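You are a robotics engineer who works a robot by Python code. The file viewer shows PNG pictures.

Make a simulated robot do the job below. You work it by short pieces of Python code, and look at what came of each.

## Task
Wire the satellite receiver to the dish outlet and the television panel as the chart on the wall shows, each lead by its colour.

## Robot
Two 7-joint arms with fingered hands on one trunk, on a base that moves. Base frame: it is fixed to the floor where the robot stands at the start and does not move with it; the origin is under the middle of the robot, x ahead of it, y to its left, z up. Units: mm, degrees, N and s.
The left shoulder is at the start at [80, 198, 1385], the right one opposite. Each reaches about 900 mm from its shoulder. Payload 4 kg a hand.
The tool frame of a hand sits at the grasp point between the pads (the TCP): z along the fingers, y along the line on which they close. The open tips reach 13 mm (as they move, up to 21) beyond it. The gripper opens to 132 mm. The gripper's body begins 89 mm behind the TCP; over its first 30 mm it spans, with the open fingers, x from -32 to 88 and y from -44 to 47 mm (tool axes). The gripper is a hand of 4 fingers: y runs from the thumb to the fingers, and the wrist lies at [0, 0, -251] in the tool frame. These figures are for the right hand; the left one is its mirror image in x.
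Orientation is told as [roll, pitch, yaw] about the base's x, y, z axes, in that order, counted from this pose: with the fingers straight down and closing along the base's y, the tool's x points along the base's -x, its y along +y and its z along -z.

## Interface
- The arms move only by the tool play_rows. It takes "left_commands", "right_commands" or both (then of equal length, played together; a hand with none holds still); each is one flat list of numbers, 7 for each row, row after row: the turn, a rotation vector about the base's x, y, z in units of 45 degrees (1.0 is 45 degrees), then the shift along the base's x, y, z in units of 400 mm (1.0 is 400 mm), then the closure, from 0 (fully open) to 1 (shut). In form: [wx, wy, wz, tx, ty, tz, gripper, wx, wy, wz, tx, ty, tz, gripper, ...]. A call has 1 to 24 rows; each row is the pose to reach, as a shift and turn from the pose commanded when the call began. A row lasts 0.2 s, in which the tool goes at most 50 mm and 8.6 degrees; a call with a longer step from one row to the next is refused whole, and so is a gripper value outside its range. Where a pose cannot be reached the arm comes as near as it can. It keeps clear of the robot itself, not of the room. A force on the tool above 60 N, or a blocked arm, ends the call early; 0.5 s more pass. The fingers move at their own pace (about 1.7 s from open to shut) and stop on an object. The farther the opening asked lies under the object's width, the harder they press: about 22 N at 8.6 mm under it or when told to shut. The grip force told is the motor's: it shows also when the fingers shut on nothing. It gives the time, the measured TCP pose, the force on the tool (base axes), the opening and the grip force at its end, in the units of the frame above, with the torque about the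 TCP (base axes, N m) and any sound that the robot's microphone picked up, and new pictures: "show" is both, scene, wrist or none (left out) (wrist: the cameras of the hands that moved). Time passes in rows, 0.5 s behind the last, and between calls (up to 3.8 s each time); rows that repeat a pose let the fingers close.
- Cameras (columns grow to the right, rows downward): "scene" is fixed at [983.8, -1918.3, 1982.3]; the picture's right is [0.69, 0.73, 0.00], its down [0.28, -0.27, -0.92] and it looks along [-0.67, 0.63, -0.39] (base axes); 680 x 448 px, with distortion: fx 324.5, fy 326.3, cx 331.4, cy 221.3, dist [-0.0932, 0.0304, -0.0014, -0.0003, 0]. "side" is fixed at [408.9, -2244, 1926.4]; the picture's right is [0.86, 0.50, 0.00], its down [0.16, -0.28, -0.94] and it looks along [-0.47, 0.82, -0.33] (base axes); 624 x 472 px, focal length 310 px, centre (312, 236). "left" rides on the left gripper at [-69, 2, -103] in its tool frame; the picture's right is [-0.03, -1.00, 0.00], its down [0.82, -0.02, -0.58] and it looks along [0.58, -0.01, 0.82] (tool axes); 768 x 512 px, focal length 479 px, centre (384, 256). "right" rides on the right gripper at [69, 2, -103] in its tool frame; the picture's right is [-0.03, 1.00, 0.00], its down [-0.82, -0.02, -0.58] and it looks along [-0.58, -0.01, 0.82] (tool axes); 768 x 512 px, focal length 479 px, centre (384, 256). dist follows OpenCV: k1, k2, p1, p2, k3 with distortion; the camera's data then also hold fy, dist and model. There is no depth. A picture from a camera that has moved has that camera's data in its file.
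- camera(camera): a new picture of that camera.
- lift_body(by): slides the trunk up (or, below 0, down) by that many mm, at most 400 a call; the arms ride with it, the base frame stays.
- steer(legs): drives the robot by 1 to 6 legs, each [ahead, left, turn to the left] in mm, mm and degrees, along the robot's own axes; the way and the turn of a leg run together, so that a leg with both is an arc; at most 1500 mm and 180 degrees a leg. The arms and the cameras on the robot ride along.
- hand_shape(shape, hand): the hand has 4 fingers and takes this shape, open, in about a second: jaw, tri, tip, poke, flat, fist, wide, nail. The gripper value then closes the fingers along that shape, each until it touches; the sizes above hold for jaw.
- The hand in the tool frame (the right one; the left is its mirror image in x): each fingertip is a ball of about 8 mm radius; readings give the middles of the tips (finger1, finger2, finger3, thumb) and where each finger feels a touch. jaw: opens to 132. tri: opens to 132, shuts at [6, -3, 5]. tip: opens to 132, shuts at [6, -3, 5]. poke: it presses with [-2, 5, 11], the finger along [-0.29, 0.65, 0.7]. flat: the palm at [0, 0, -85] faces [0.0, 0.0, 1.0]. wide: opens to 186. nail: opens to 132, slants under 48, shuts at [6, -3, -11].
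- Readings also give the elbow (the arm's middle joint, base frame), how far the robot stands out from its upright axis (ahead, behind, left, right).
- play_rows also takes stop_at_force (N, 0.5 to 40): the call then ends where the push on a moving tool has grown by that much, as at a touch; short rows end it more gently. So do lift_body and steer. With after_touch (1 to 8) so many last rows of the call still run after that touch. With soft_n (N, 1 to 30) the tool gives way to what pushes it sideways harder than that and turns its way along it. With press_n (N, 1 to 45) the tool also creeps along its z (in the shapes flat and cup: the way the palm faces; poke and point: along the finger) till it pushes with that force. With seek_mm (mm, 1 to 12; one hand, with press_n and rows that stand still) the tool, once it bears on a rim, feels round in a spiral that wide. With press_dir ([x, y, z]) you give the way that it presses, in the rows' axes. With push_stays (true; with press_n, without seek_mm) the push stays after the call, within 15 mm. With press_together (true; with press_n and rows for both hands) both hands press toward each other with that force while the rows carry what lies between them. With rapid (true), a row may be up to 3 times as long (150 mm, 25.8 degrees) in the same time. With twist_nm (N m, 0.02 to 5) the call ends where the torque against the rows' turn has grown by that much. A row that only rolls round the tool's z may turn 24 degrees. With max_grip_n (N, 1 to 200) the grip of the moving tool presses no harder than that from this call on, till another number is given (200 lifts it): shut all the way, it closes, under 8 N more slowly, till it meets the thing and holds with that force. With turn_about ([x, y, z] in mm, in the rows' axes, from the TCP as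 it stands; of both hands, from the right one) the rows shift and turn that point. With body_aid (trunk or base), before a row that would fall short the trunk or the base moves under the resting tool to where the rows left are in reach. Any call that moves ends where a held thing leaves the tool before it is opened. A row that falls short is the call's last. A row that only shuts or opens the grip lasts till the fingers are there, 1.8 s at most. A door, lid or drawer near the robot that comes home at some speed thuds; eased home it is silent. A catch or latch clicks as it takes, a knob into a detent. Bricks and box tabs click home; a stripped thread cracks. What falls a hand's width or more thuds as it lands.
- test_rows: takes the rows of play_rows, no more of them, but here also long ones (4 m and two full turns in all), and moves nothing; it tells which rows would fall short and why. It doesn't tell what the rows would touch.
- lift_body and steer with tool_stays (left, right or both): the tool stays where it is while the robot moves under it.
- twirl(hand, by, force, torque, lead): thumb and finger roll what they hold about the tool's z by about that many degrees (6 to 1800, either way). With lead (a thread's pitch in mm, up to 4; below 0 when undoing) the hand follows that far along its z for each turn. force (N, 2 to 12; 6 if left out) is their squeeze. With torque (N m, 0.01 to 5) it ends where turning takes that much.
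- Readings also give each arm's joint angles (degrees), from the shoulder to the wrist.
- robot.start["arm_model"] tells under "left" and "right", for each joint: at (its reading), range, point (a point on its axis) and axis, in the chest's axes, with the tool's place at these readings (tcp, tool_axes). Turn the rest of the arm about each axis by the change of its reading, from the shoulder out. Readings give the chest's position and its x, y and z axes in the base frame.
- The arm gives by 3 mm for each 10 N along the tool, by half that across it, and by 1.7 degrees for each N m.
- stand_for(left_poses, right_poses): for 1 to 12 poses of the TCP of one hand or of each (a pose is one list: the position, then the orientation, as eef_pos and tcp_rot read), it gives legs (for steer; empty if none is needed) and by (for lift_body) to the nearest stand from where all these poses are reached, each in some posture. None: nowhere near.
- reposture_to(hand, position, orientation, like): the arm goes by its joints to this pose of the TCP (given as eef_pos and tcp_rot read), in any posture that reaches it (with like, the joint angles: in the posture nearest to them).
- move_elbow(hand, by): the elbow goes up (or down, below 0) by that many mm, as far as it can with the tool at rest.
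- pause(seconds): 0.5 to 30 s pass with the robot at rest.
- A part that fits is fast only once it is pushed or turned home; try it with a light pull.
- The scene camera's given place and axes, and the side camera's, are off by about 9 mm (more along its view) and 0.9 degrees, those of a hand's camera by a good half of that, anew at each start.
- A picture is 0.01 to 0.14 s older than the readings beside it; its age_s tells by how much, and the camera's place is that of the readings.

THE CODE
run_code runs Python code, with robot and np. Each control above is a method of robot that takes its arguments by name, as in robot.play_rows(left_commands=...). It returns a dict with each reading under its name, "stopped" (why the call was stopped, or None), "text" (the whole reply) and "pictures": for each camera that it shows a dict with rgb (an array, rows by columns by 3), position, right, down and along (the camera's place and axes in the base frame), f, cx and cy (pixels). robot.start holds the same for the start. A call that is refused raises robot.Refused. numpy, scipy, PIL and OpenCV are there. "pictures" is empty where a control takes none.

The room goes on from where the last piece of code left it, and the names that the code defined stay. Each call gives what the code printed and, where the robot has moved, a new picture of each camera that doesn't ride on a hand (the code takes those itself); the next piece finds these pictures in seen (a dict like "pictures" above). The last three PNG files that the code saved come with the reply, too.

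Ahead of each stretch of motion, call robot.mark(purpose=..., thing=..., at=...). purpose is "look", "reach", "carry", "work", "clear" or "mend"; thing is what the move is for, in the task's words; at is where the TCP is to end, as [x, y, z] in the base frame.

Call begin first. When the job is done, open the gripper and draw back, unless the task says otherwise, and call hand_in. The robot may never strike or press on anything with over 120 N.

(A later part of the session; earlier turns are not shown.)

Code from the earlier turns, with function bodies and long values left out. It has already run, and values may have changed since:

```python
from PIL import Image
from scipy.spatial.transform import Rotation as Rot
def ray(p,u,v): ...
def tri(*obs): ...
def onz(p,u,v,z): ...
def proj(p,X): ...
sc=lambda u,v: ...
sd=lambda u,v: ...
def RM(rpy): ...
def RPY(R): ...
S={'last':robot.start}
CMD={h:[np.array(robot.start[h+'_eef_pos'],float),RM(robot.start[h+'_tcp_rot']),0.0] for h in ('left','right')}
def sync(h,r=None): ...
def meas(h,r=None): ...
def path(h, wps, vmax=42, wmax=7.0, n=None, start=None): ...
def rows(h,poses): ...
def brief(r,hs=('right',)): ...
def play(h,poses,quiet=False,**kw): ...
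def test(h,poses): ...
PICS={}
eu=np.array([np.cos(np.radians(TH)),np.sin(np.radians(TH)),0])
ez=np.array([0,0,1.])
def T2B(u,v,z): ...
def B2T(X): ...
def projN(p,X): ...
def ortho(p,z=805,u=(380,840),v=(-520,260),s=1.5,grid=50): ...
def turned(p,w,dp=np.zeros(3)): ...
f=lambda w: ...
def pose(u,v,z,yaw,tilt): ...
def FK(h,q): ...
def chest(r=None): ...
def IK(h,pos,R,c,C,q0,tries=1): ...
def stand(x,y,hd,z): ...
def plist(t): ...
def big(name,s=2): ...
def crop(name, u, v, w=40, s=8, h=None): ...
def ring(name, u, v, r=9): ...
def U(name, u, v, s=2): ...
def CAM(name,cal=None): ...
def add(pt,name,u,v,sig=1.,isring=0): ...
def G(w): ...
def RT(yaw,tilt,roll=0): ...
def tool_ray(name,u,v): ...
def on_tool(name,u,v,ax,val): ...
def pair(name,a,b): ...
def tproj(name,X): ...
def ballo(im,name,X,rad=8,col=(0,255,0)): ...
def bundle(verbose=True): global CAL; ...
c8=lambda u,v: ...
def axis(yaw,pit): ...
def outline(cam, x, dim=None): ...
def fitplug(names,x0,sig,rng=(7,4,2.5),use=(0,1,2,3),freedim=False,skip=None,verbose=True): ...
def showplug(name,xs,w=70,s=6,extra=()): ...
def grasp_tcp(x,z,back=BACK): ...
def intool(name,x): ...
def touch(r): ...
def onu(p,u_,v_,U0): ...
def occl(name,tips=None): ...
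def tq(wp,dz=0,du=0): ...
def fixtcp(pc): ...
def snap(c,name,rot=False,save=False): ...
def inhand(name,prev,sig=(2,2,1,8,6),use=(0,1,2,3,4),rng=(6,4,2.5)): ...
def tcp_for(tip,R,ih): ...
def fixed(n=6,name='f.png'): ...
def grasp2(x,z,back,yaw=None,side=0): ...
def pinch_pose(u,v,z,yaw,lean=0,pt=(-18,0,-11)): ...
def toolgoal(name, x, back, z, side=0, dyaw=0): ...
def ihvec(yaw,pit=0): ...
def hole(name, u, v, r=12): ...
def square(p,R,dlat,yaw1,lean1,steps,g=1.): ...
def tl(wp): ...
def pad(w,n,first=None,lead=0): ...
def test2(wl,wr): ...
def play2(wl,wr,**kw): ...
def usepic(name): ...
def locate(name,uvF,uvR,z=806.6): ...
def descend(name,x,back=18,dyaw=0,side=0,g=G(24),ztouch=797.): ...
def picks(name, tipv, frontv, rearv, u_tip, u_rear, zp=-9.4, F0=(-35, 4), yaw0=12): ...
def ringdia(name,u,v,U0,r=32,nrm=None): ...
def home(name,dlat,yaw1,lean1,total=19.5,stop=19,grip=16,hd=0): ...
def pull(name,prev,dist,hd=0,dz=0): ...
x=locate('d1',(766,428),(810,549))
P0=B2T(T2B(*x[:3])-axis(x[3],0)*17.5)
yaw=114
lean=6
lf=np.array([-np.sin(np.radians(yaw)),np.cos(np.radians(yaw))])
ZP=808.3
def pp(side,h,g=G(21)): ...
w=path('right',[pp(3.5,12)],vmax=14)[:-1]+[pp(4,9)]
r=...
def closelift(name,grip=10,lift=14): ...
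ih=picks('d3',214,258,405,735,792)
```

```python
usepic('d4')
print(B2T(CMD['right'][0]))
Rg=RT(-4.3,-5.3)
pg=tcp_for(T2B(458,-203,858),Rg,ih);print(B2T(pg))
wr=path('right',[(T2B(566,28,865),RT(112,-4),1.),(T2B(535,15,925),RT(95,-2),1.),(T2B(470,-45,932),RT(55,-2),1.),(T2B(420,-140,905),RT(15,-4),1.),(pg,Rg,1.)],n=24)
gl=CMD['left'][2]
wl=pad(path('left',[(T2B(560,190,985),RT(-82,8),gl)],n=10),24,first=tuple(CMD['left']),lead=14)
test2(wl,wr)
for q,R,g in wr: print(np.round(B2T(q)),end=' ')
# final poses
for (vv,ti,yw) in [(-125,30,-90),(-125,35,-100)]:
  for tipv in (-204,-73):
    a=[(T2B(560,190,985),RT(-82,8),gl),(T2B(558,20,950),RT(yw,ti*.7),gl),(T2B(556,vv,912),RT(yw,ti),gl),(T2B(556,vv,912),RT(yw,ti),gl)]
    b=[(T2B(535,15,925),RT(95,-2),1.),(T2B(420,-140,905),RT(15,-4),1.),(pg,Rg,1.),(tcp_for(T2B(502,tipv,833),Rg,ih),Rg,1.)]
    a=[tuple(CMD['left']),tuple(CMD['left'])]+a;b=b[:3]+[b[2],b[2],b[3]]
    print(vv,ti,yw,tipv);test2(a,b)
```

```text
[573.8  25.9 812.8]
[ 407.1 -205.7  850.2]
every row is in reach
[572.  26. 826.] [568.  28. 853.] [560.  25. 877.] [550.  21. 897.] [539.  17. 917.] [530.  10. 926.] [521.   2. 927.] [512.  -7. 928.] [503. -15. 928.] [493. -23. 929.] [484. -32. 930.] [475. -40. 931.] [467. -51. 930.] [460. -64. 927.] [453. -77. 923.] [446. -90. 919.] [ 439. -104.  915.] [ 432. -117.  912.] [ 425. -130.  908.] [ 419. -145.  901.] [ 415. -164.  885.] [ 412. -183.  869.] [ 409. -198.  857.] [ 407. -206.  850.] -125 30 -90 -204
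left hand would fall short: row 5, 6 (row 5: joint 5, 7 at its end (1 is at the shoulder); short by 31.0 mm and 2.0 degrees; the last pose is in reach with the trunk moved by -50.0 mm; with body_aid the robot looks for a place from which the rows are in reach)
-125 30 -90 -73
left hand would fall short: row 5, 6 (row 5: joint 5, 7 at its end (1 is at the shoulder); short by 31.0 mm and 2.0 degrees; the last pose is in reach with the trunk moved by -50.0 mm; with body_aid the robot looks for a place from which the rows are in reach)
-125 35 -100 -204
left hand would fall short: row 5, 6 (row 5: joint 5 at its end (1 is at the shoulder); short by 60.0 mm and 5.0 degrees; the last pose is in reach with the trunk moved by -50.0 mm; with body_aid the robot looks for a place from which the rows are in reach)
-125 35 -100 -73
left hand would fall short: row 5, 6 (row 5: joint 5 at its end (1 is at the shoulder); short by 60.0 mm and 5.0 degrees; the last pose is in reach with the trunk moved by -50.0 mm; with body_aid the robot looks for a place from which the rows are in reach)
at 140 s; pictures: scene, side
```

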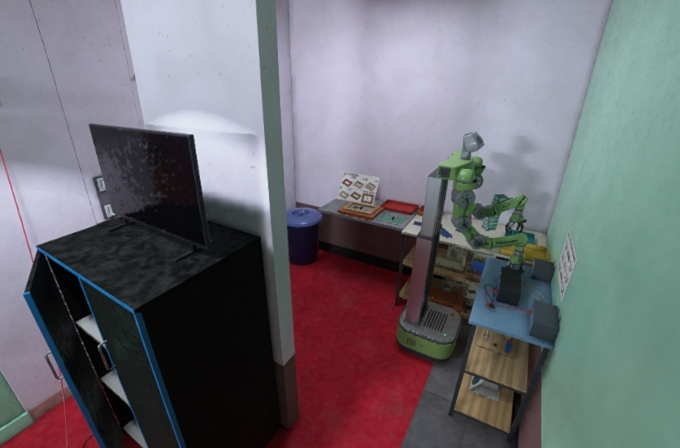

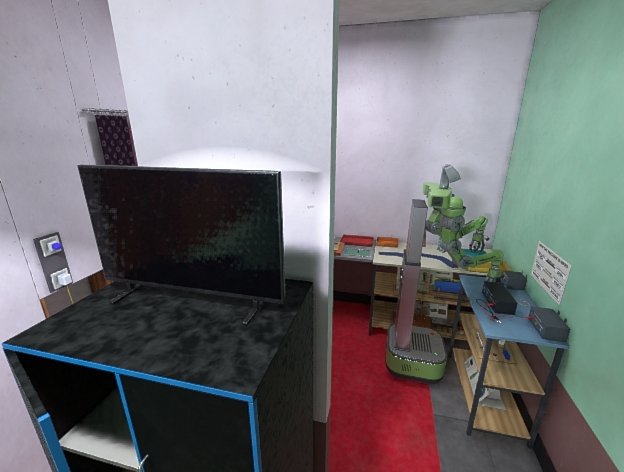

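```python
def t2(a,b):
    r=robot.test_rows(left_commands=rows('left',a),right_commands=rows('right',b));return ' | '.join(l[:150] for l in r['text'].split('\n') if 'fingertips' not in l)
def RL(yaw,tilt,az=-90):
    # hand with that yaw, its fingers leaning by tilt toward table azimuth az
    d=axis(az,0);ax=np.cross(-ez,d);return Rot.from_rotvec(ax*np.radians(tilt)).as_matrix()@RT(yaw,0)
print(B2T(RL(-90,30)[:,2]),B2T(RT(-90,30)[:,2]))
res={}
for yw in (-60,-90,-120,-150):
  for ti,az in ((20,-90),(35,-90),(25,-60),(35,-60),(25,-120)):
    R=RL(yw,ti,az)
    a=[(T2B(560,190,985),RL(-82,8),gl),(T2B(558,20,950),RL((yw*2-82)/3,ti*.7,az),gl),(T2B(560,-115,912),R,gl)]
    print(yw,ti,az,tl(a)[:170])
```

```text
[ 0.  -0.5 -0.9] [ 0.  -0.5 -0.9]
-60 20 -90 left hand would fall short: row 2, 3 (row 2: the arm would meet the other arm; short by 130.0 mm and 12.0 degrees; another posture of the arm reaches the last pose; with 
-60 35 -90 left hand would fall short: row 2, 3 (row 2: the arm would meet the other arm; short by 119.0 mm and 15.0 degrees; the last pose is in reach with the trunk moved by -100.
-60 25 -60 left hand would fall short: row 2, 3 (row 2: the arm would meet the other arm; short by 128.0 mm and 13.0 degrees; the last pose is in reach with the trunk moved by -50.0
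-60 35 -60 left hand would fall short: row 2, 3 (row 2: the arm would meet the other arm; short by 122.0 mm and 16.0 degrees; the last pose is in reach with the trunk moved by -100.
-60 25 -120 left hand would fall short: row 2, 3 (row 2: the arm would meet the other arm; short by 128.0 mm and 15.0 degrees; another posture of the arm reaches the last pose; with 
-90 20 -90 left hand would fall short: row 2, 3 (row 2: the arm would meet the other arm; short by 131.0 mm and 6.0 degrees; another posture of the arm reaches the last pose; with b
-90 35 -90 left hand would fall short: row 2, 3 (row 2: the arm would meet the other arm; short by 122.0 mm and 13.0 degrees; the last pose is in reach with the trunk moved by -100.
-90 25 -60 left hand would fall short: row 2, 3 (row 2: the arm would meet the other arm; short by 130.0 mm and 9.0 degrees; the last pose is in reach with the trunk moved by -50.0 
-90 35 -60 left hand would fall short: row 2, 3 (row 2: the arm would meet the other arm; short by 124.0 mm and 14.0 degrees; the last pose is in reach with the trunk moved by -100.
-90 25 -120 left hand would fall short: row 2, 3 (row 2: the arm would meet the other arm; short by 130.0 mm and 9.0 degrees; another posture of the arm reaches the last pose; with b
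-120 20 -90 left hand would fall short: row 2, 3 (row 2: the arm would meet the other arm; short by 131.0 mm and 20.0 degrees; another posture of the arm reaches the last pose; with 
-120 35 -90 left hand would fall short: row 2, 3 (row 2: the arm would meet the other arm; short by 122.0 mm and 21.0 degrees; the last pose is in reach with the trunk moved by -100.
-120 25 -60 left hand would fall short: row 2, 3 (row 2: the arm would meet the other arm; short by 131.0 mm and 21.0 degrees; the last pose is in reach with the trunk moved by -50.0
-120 35 -60 left hand would fall short: row 2, 3 (row 2: the arm would meet the other arm; short by 126.0 mm and 23.0 degrees; the last pose is in reach with the trunk moved by -100.
-120 25 -120 left hand would fall short: row 2, 3 (row 2: the arm would meet the other arm; short by 130.0 mm and 21.0 degrees; the last pose is in reach with the trunk moved by -50.0
-150 20 -90 left hand would fall short: row 2, 3 (row 2: the arm would meet the other arm; short by 131.0 mm and 34.0 degrees; another posture of the arm reaches the last pose; with 
-150 35 -90 left hand would fall short: row 2, 3 (row 2: the arm would meet the other arm; short by 117.0 mm and 33.0 degrees; the last pose is in reach with the trunk moved by -100.
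-150 25 -60 left hand would fall short: row 2, 3 (row 2: the arm would meet the other arm; short by 130.0 mm and 36.0 degrees; the last pose is in reach with the trunk moved by -50.0
-150 35 -60 left hand would fall short: row 2, 3 (row 2: the arm would meet the other arm; short by 123.0 mm and 35.0 degrees; the last pose is in reach with the trunk moved by -100.
-150 25 -120 left hand would fall short: row 2, 3 (row 2: the arm would meet the other arm; short by 129.0 mm and 35.0 degrees; the last pose is in reach with the trunk moved by -50.0
at 140 s; pictures: scene, side
```

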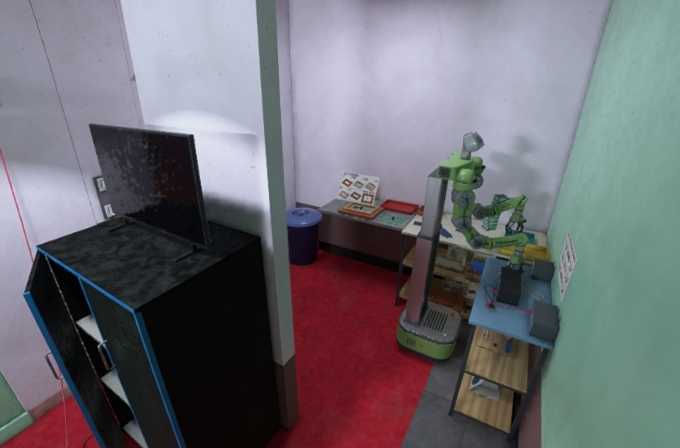

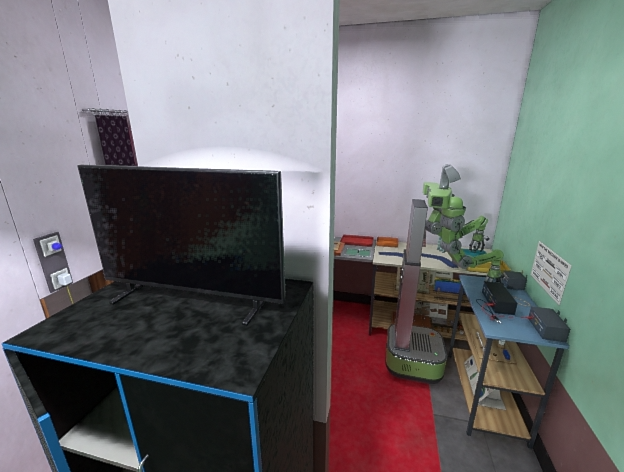

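```python
pD=tcp_for(T2B(499,-73,833),Rg,ih)
for yw in (-60,-90,-120):
  for ti,az in ((10,-90),(20,-90),(30,-90),(45,-90),(20,-50),(20,-130),(35,-130)):
    R=RL(yw,ti,az);pl=T2B(565,-110,908)
    a=[tuple(CMD['left'])]*2+[(T2B(560,190,985),RL(-82,8),gl),(T2B(558,20,950),RL((yw*2-82)/3,ti*.7,az),gl),(pl,R,gl),(pl,R,gl)]
    b=[(T2B(535,15,925),RT(95,-2),1.),(T2B(420,-140,905),RT(15,-4),1.),(pg,Rg,1.),(pg,Rg,1.),(pg,Rg,1.),(pD,Rg,1.)]
    print(yw,ti,az,t2(a,b))
```

```text
-60 10 -90 left hand would fall short: row 5, 6 (row 5: joint 7 at its end (1 is at the shoulder); short by 89.0 mm and 5.0 degrees; another posture of the arm r
-60 20 -90 left hand would fall short: row 5, 6 (row 5: joint 7 at its end (1 is at the shoulder); short by 103.0 mm and 7.0 degrees; another posture of the arm 
-60 30 -90 left hand would fall short: row 5, 6 (row 5: joint 7 at its end (1 is at the shoulder); short by 119.0 mm and 10.0 degrees; the last pose is in reach 
-60 45 -90 left hand would fall short: row 5, 6 (row 5: joint 7 at its end (1 is at the shoulder); short by 133.0 mm and 15.0 degrees; the last pose is in reach 
-60 20 -50 left hand would fall short: row 5, 6 (row 5: joint 7 at its end (1 is at the shoulder); short by 129.0 mm and 9.0 degrees; another posture of the arm 
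-60 20 -130 left hand would fall short: row 5, 6 (row 5: joint 7 at its end (1 is at the shoulder); short by 69.0 mm and 5.0 degrees; another posture of the arm r
-60 35 -130 left hand would fall short: row 5, 6 (row 5: joint 7 at its end (1 is at the shoulder); short by 73.0 mm and 7.0 degrees; the last pose is in reach wi
-90 10 -90 right hand would fall short: row 6 (row 6: the arm would meet the other arm; short by 10.0 mm and 0.0 degrees; another posture of the arm reaches the 
-90 20 -90 every row is in reach
-90 30 -90 left hand would fall short: row 5, 6 (row 5: joint 5 at its end (1 is at the shoulder); short by 30.0 mm and 2.0 degrees; the last pose is in reach wi
-90 45 -90 left hand would fall short: row 5, 6 (row 5: joint 5 at its end (1 is at the shoulder); short by 119.0 mm and 12.0 degrees; the last pose is in reach 
-90 20 -50 left hand would fall short: row 5, 6 (row 5: joint 7 at its end (1 is at the shoulder); short by 42.0 mm and 2.0 degrees; another posture of the arm r | right hand would fall short: row 6 (row 6: the arm would meet the other arm; short by 6.0 mm and 0.0 degrees; another posture of the arm reaches the l
-90 20 -130 every row is in reach
-90 35 -130 left hand would fall short: row 5, 6 (row 5: joint 5 at its end (1 is at the shoulder); short by 12.0 mm and 1.0 degrees; the last pose is in reach wi
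-120 10 -90 every row is in reach
-120 20 -90 every row is in reach
-120 30 -90 left hand would fall short: row 5, 6 (row 5: joint 5 at its end (1 is at the shoulder); short by 28.0 mm and 3.0 degrees; the last pose is in reach wi
-120 45 -90 left hand would fall short: row 5, 6 (row 5: joint 5 at its end (1 is at the shoulder); short by 120.0 mm and 16.0 degrees; the last pose is in reach 
-120 20 -50 right hand would fall short: row 6 (row 6: the arm would meet the other arm; short by 38.0 mm and 0.0 degrees; another posture of the arm reaches the 
-120 20 -130 every row is in reach
-120 35 -130 left hand would fall short: row 5, 6 (row 5: joint 5 at its end (1 is at the shoulder); short by 12.0 mm and 1.0 degrees; the last pose is in reach wi
at 140 s; pictures: scene, side
```

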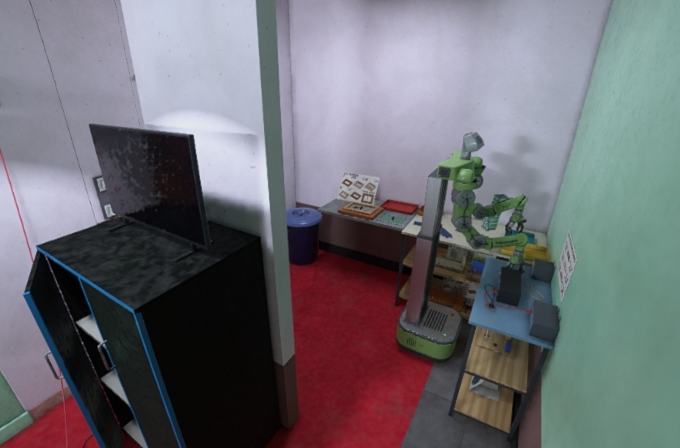

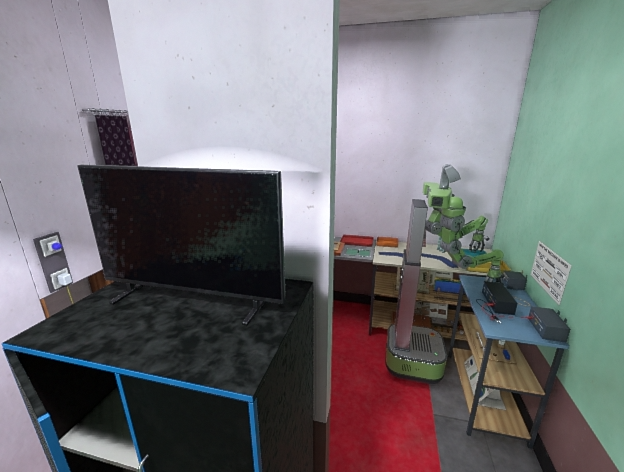

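```python
S['thing']='yellow lead'
wl=pad(path('left',[(T2B(560,190,985),RT(-88,10),gl)],n=10),24,first=tuple(CMD['left']),lead=14)
robot.mark(purpose='carry',thing='yellow lead',at=[float(v) for v in pg])
r=play2(wl,wr);touch(r)
snap('right','e0');big('e0');snap('left','l0');big('l0');fixed()
```

```text
t 145.8 stopped None
left pos [481.1, 339.7, 975.3] rot [-0.3, -10.0, -71.5] F [-0.3, -0.1, 0.4] T [0.01, 0.01, 0.01] w 56.4 g 0.0 q [2.5, -24.2, 74.8, 64.7, 127.5, 152.0, 121.0] elb [175.2, 285.6, 1133.7]
right pos [449.8, -81.4, 850.2] rot [0.3, 5.3, 12.1] F [0.7, 0.3, 1.1] T [0.06, 0.0, 0.03] w 0.0 g 9.9 q [7.3, -24.6, 19.9, 113.4, 119.5, 148.6, 26.2] elb [160.1, -128.7, 1039.7]
tips [[17.8, 5.1, -10.7], [-18.0, 11.5, -12.3], [-17.4, -10.2, -11.3], [18.3, -6.0, -10.5]] ['right_touch: [-, [-17.9, 6.5, -8.2], [-18.8, -4.1, -10.2], -]']
at 146 s; pictures: scene, side, e0.png, l0.png, f.png
```

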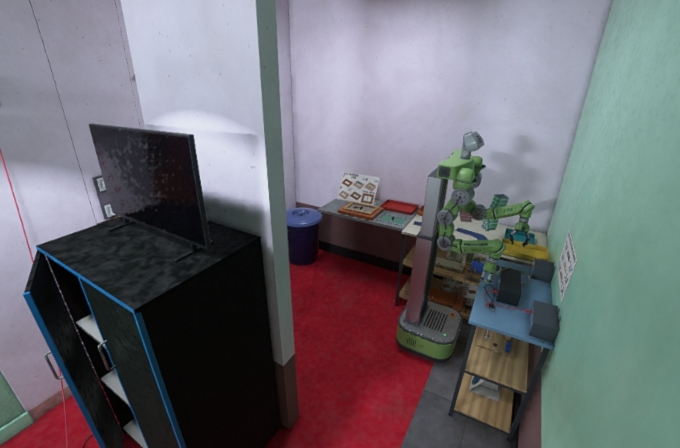

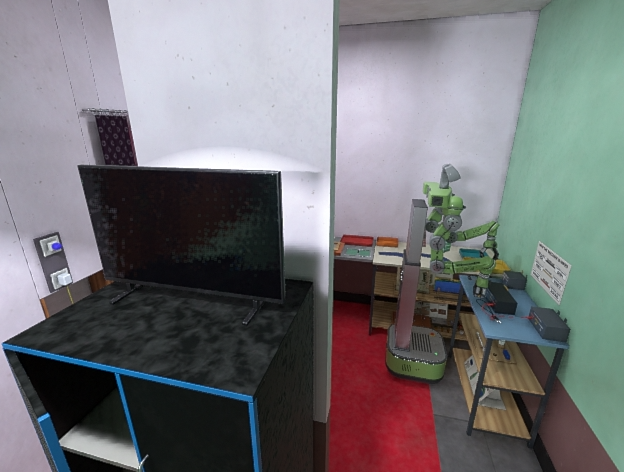

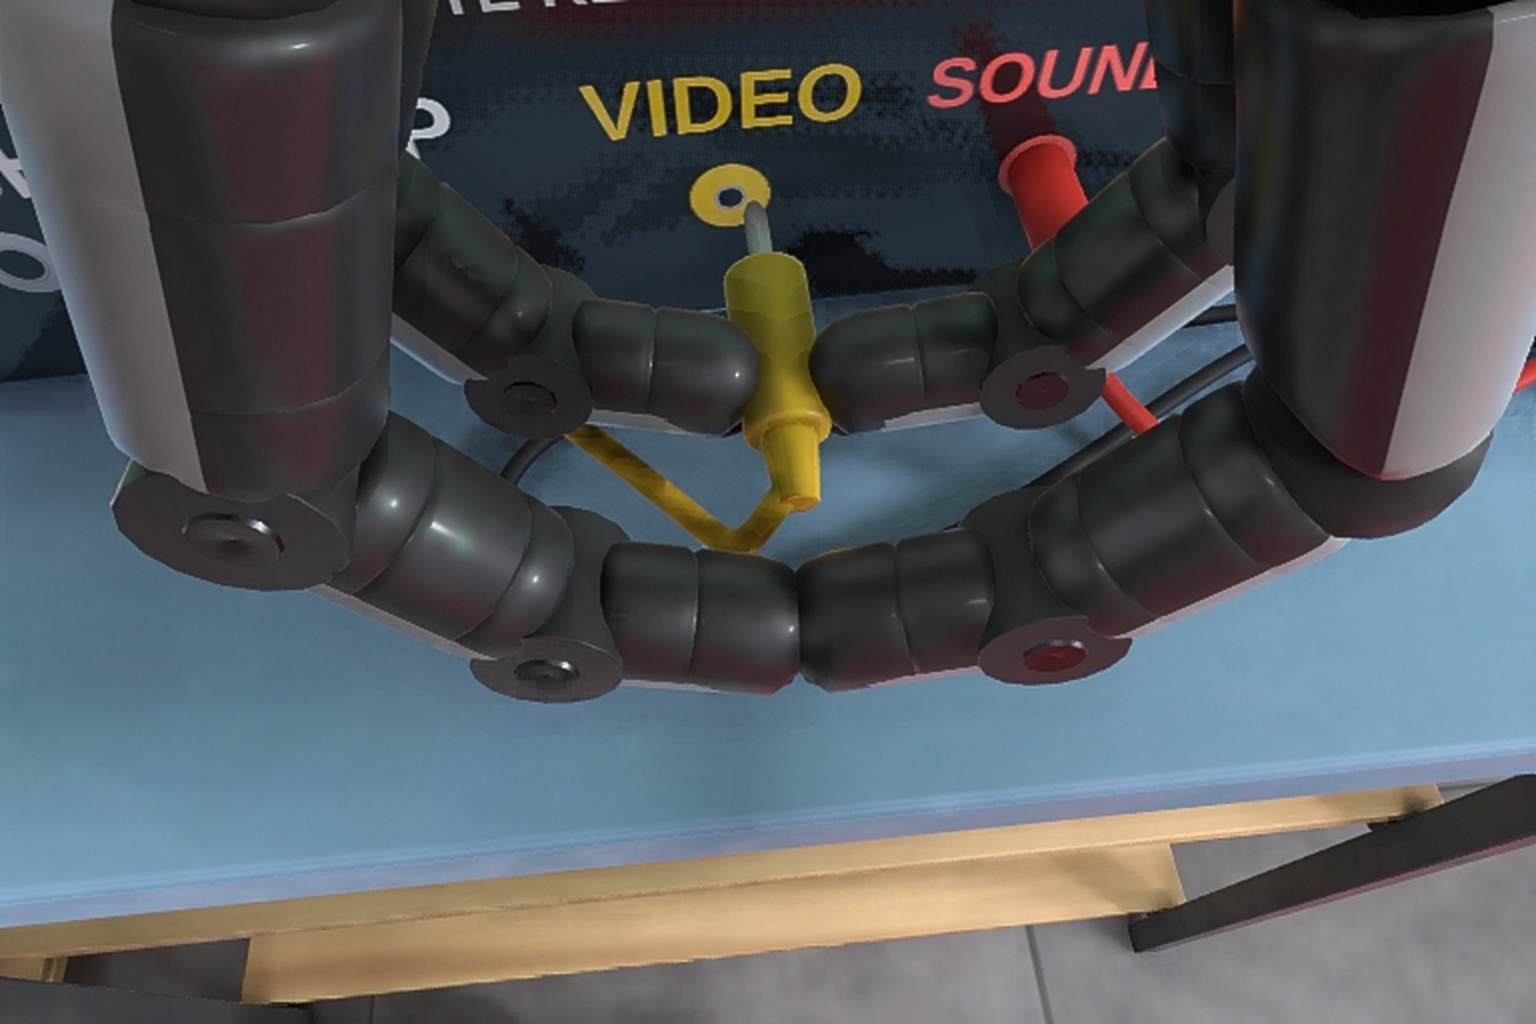

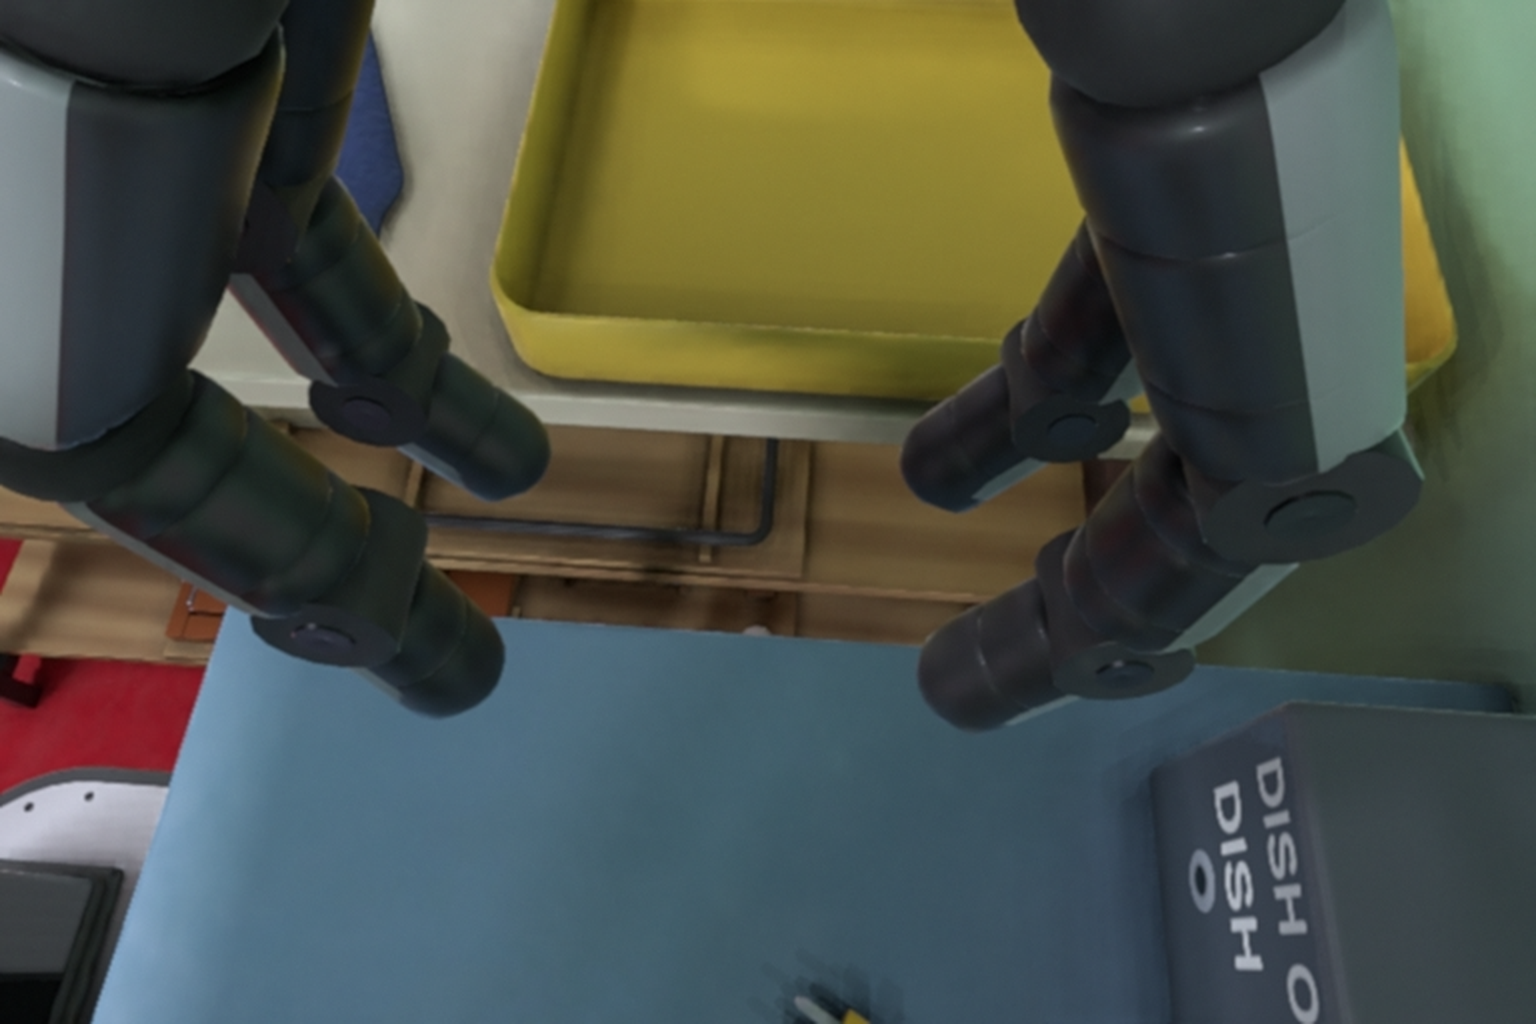

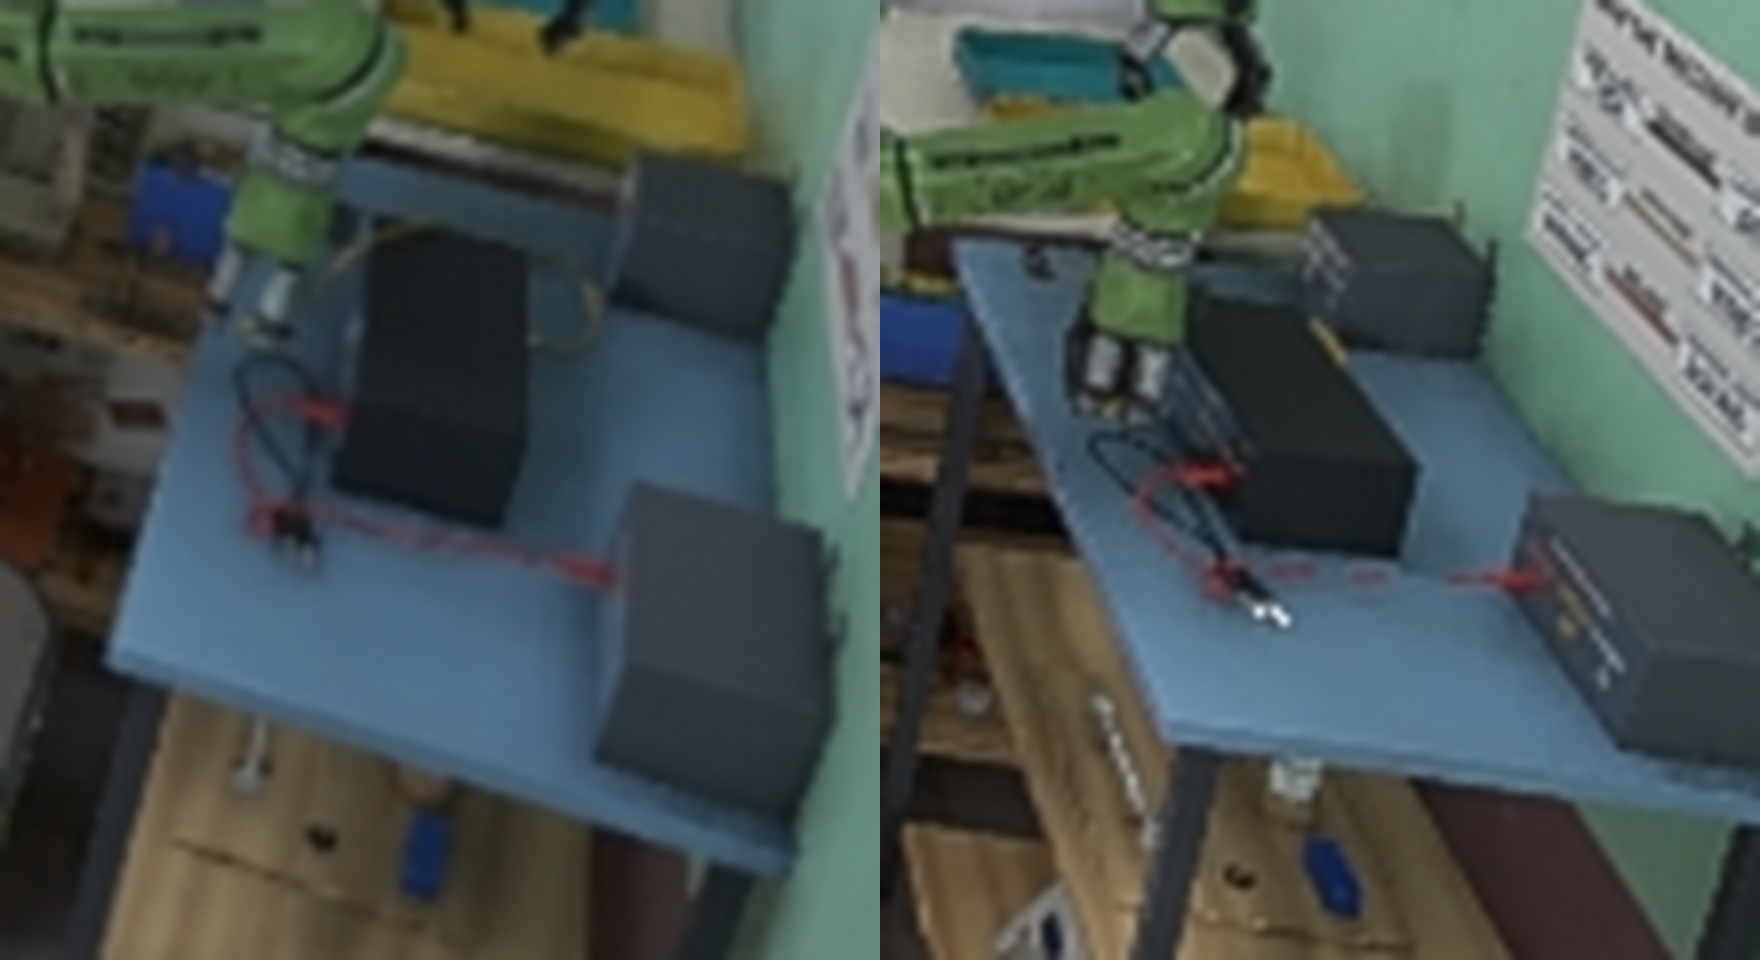

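```python
crop('e0',382,175,90,6).save('z.png')
h=hole('e0',730,197);print(h)
for U0 in (486,490,494): print(U0,ringdia('e0',h[0],h[1],U0),B2T(onu(*U('e0',h[0],h[1]),U0)))
print('bottom edge',B2T(onz(*U('e0',20,381),801)),B2T(onz(*U('e0',850,296),801)))
sc=seen['scene']
for q in [(300,295),(340,265),(400,230),(500,240),(560,265),(600,305),(575,345),(535,340)]:
    print(q,B2T(onz(sc,455+q[0]/8,240+q[1]/8,803)),B2T(onz(sc,455+q[0]/8,240+q[1]/8,889)))
print('y1 tip',B2T(onz(*U('l0',798,1000),806.6)),B2T(onz(*U('l0',848,1020),806.6)))
```

```text
(730.4705467224121, 197.72607040405273, array([ 9.4, 12.6]))
486 (array([-204.4,  837.9,    7.4]), np.float64(347.24103613406703)) [ 486.  -204.4  837.7]
490 (array([-204.6,  834.3,    7.6]), np.float64(347.24103613406703)) [ 490.  -204.6  834.1]
494 (array([-204.8,  830.7,    7.9]), np.float64(347.24103613406703)) [ 494.  -204.8  830.5]
bottom edge [487.5 -52.7 801. ] [ 493.1 -230.4  801. ]
(300, 295) [423.5   7.8 803. ] [ 421.9 -147.3  889. ]
(340, 265) [449.7  76.3 803. ] [446.2 -83.7 889. ]
(400, 230) [492.5 165.9 803. ] [485.9  -0.7 889. ]
(500, 240) [573.8 191.1 803. ] [561.3  22.7 889. ]
(560, 265) [623.  170.8 803. ] [606.9   3.9 889. ]
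(600, 305) [655.3 116.  803. ] [636.8 -46.9 889. ]
(575, 345) [636.9  37.5 803. ] [ 619.8 -119.7  889. ]
(535, 340) [606.6  29.5 803. ] [ 591.7 -127.1  889. ]
Traceback (most recent call last):
  File "code80", line 8, in <module>
    print('y1 tip',B2T(onz(*U('l0',798,1000),806.6)),B2T(onz(*U('l0',848,1020),806.6)))
                            ~^^^^^^^^^^^^^^^
  File "code14", line 20, in U
    return CAM(name),768-u/s,512-v/s
           ~~~^^^^^^
  File "code14", line 24, in CAM
    p=PICS[name];Rt=p['tcp'][1]
                    ~^^^^^^^
KeyError: 'tcp'
at 146 s; pictures: z.png
```

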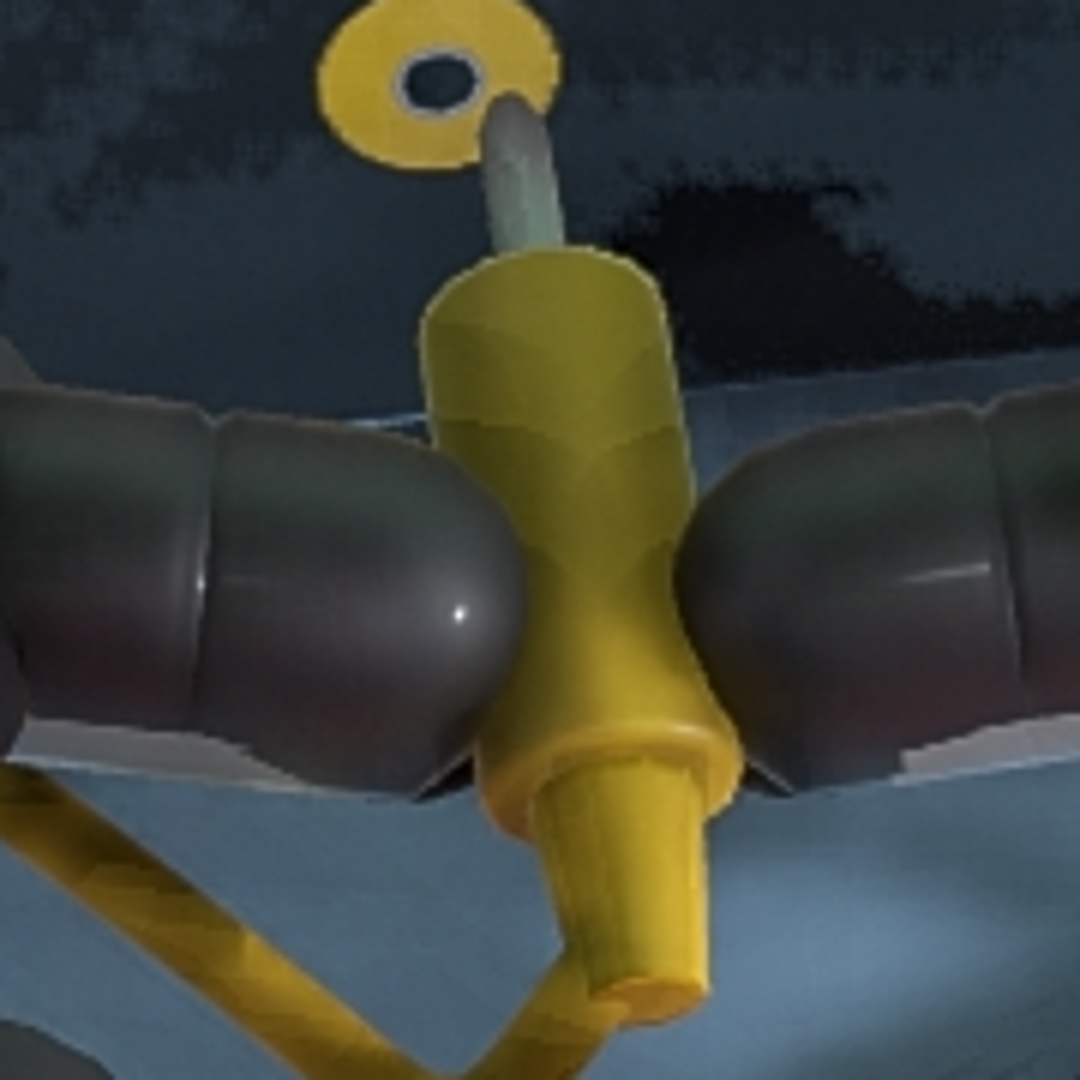

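```python
ih=picks('e0',201,252,410,754,787.4)
yw=np.degrees(np.arctan2(ih[1][1],-ih[1][0]));pt=np.degrees(np.arcsin(-ih[1][2]));print(yw,pt)
usepic('e0')
Rg=RT(2.5-yw+2,-min(pt,9))
p1=tcp_for(T2B(478,-204.6,834),Rg,ih);print(B2T(p1))
RLh=RT(-110,20)
wl=path('left',[(T2B(562,20,955),RT(-102,16),gl),(T2B(564,-95,928),RT(-109,20),gl),(T2B(565,-122,912),RLh,gl)],n=13)
wr=pad(path('right',[(p1,Rg,1.)],n=8),13)
test2(wl,wr)
for x in (-18,18):
    for y in (-36,36): print(B2T(T2B(565,-122,912)+RLh@np.array([x,y,5])))
```

```text
picks F [-35.9   2.3 -12.4] yaw,pitch [5.3 9.4] res [ 0.5 -0.9  0.4 -0.   0. ] tip [-49.6   3.6 -14.7]
5.318458295415611 9.437089143925402
[ 426.6 -207.5  827.3]
every row is in reach
[ 524.8 -127.2  913.5]
[ 592.5 -151.8  913.5]
[536.4 -95.4 901.1]
[ 604.  -120.   901.1]
at 146 s; pictures: scene, side
```

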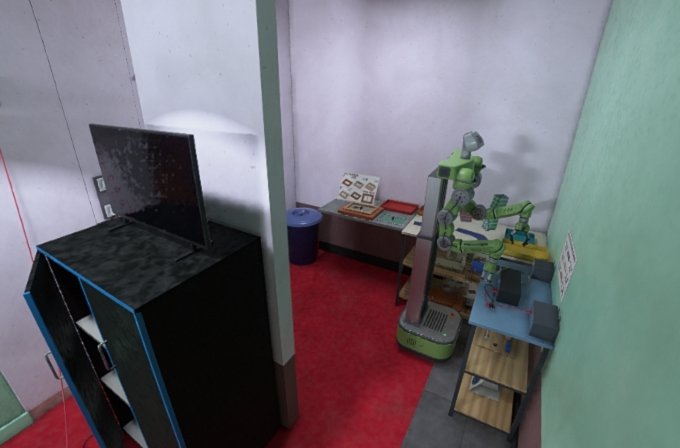

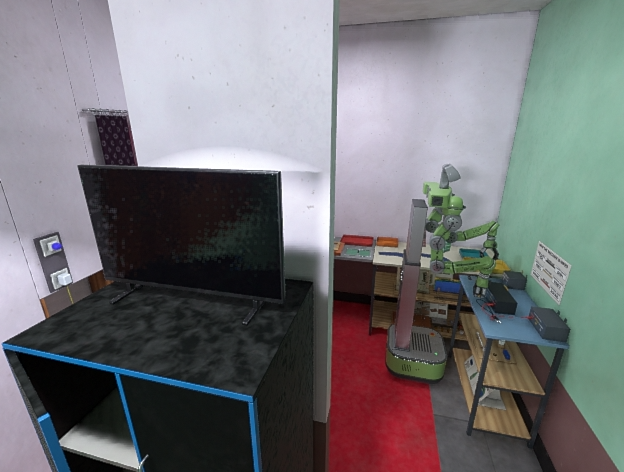

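```python
RLh=RT(-105,0);pL=T2B(553,-135,905)
wl=path('left',[(T2B(560,20,955),RT(-98,4),gl),(T2B(555,-105,925),RT(-104,0),gl),(pL,RLh,gl)],n=13)
wr=pad(path('right',[(p1,Rg,1.)],n=8),13)
t=t2(wl+[wl[-1]],wr+[(p1+eu*32,RT(2.5,-5),1.)]);print(t)
if t.startswith('every'):
    robot.mark(purpose='reach',thing='satellite receiver',at=[float(v) for v in pL])
    r=play2(wl,wr);touch(r)
    robot.mark(purpose='work',thing='satellite receiver',at=[float(v) for v in pL])
    r=play('left',[(pL,RLh,gl)]*6,press_n=28,push_stays=True);sync('left')
    snap('right','e1');big('e1');crop('e1',382,175,90,6).save('z.png');snap('left','l1');Image.fromarray(PICS['l1']['rgb']).resize((1536,1024),Image.LANCZOS).save('l1.png')
```

```text
every row is in reach
t 149.9 stopped None
left pos [569.1, 26.5, 903.8] rot [0.2, 0.1, -88.2] F [-1.4, 6.2, 15.9] T [0.24, -0.16, 0.06] w 55.6 g 0.0 q [-43.6, 18.4, 34.0, 49.8, 134.2, 126.8, 164.1] elb [281.8, 157.8, 1133.5]
right pos [466.7, -78.0, 827.5] rot [-0.2, 9.0, 15.6] F [-0.1, 0.6, 0.9] T [0.0, 0.01, -0.01] w 0.0 g 9.9 q [6.0, -18.4, 18.6, 104.3, 118.7, 148.0, 24.0] elb [191.0, -123.9, 1039.0]
tips [[17.8, 5.1, -10.7], [-18.0, 11.5, -12.3], [-17.4, -10.2, -11.3], [18.3, -6.0, -10.5]] ['left_touch: [[-19.9, 35.7, 14.0], [18.3, 36.6, 14.0], [18.0, -36.0, 14.1], -]', 'right_touch: [-, [-17.3, 5.8, -8.8], [-18.2, -4.7, -9.4], -]']
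t 151.6 stopped None
left pos [569.3, 26.2, 903.6] rot [0.1, 0.2, -88.2] F [-6.0, 8.6, 27.8] T [0.37, 0.16, -0.02] w 55.5 g 0.1 q [-43.6, 19.3, 33.3, 49.2, 134.5, 126.4, 164.3] elb [285.0, 159.0, 1132.2]
at 152 s; pictures: scene, side, e1.png, z.png, l1.png
```

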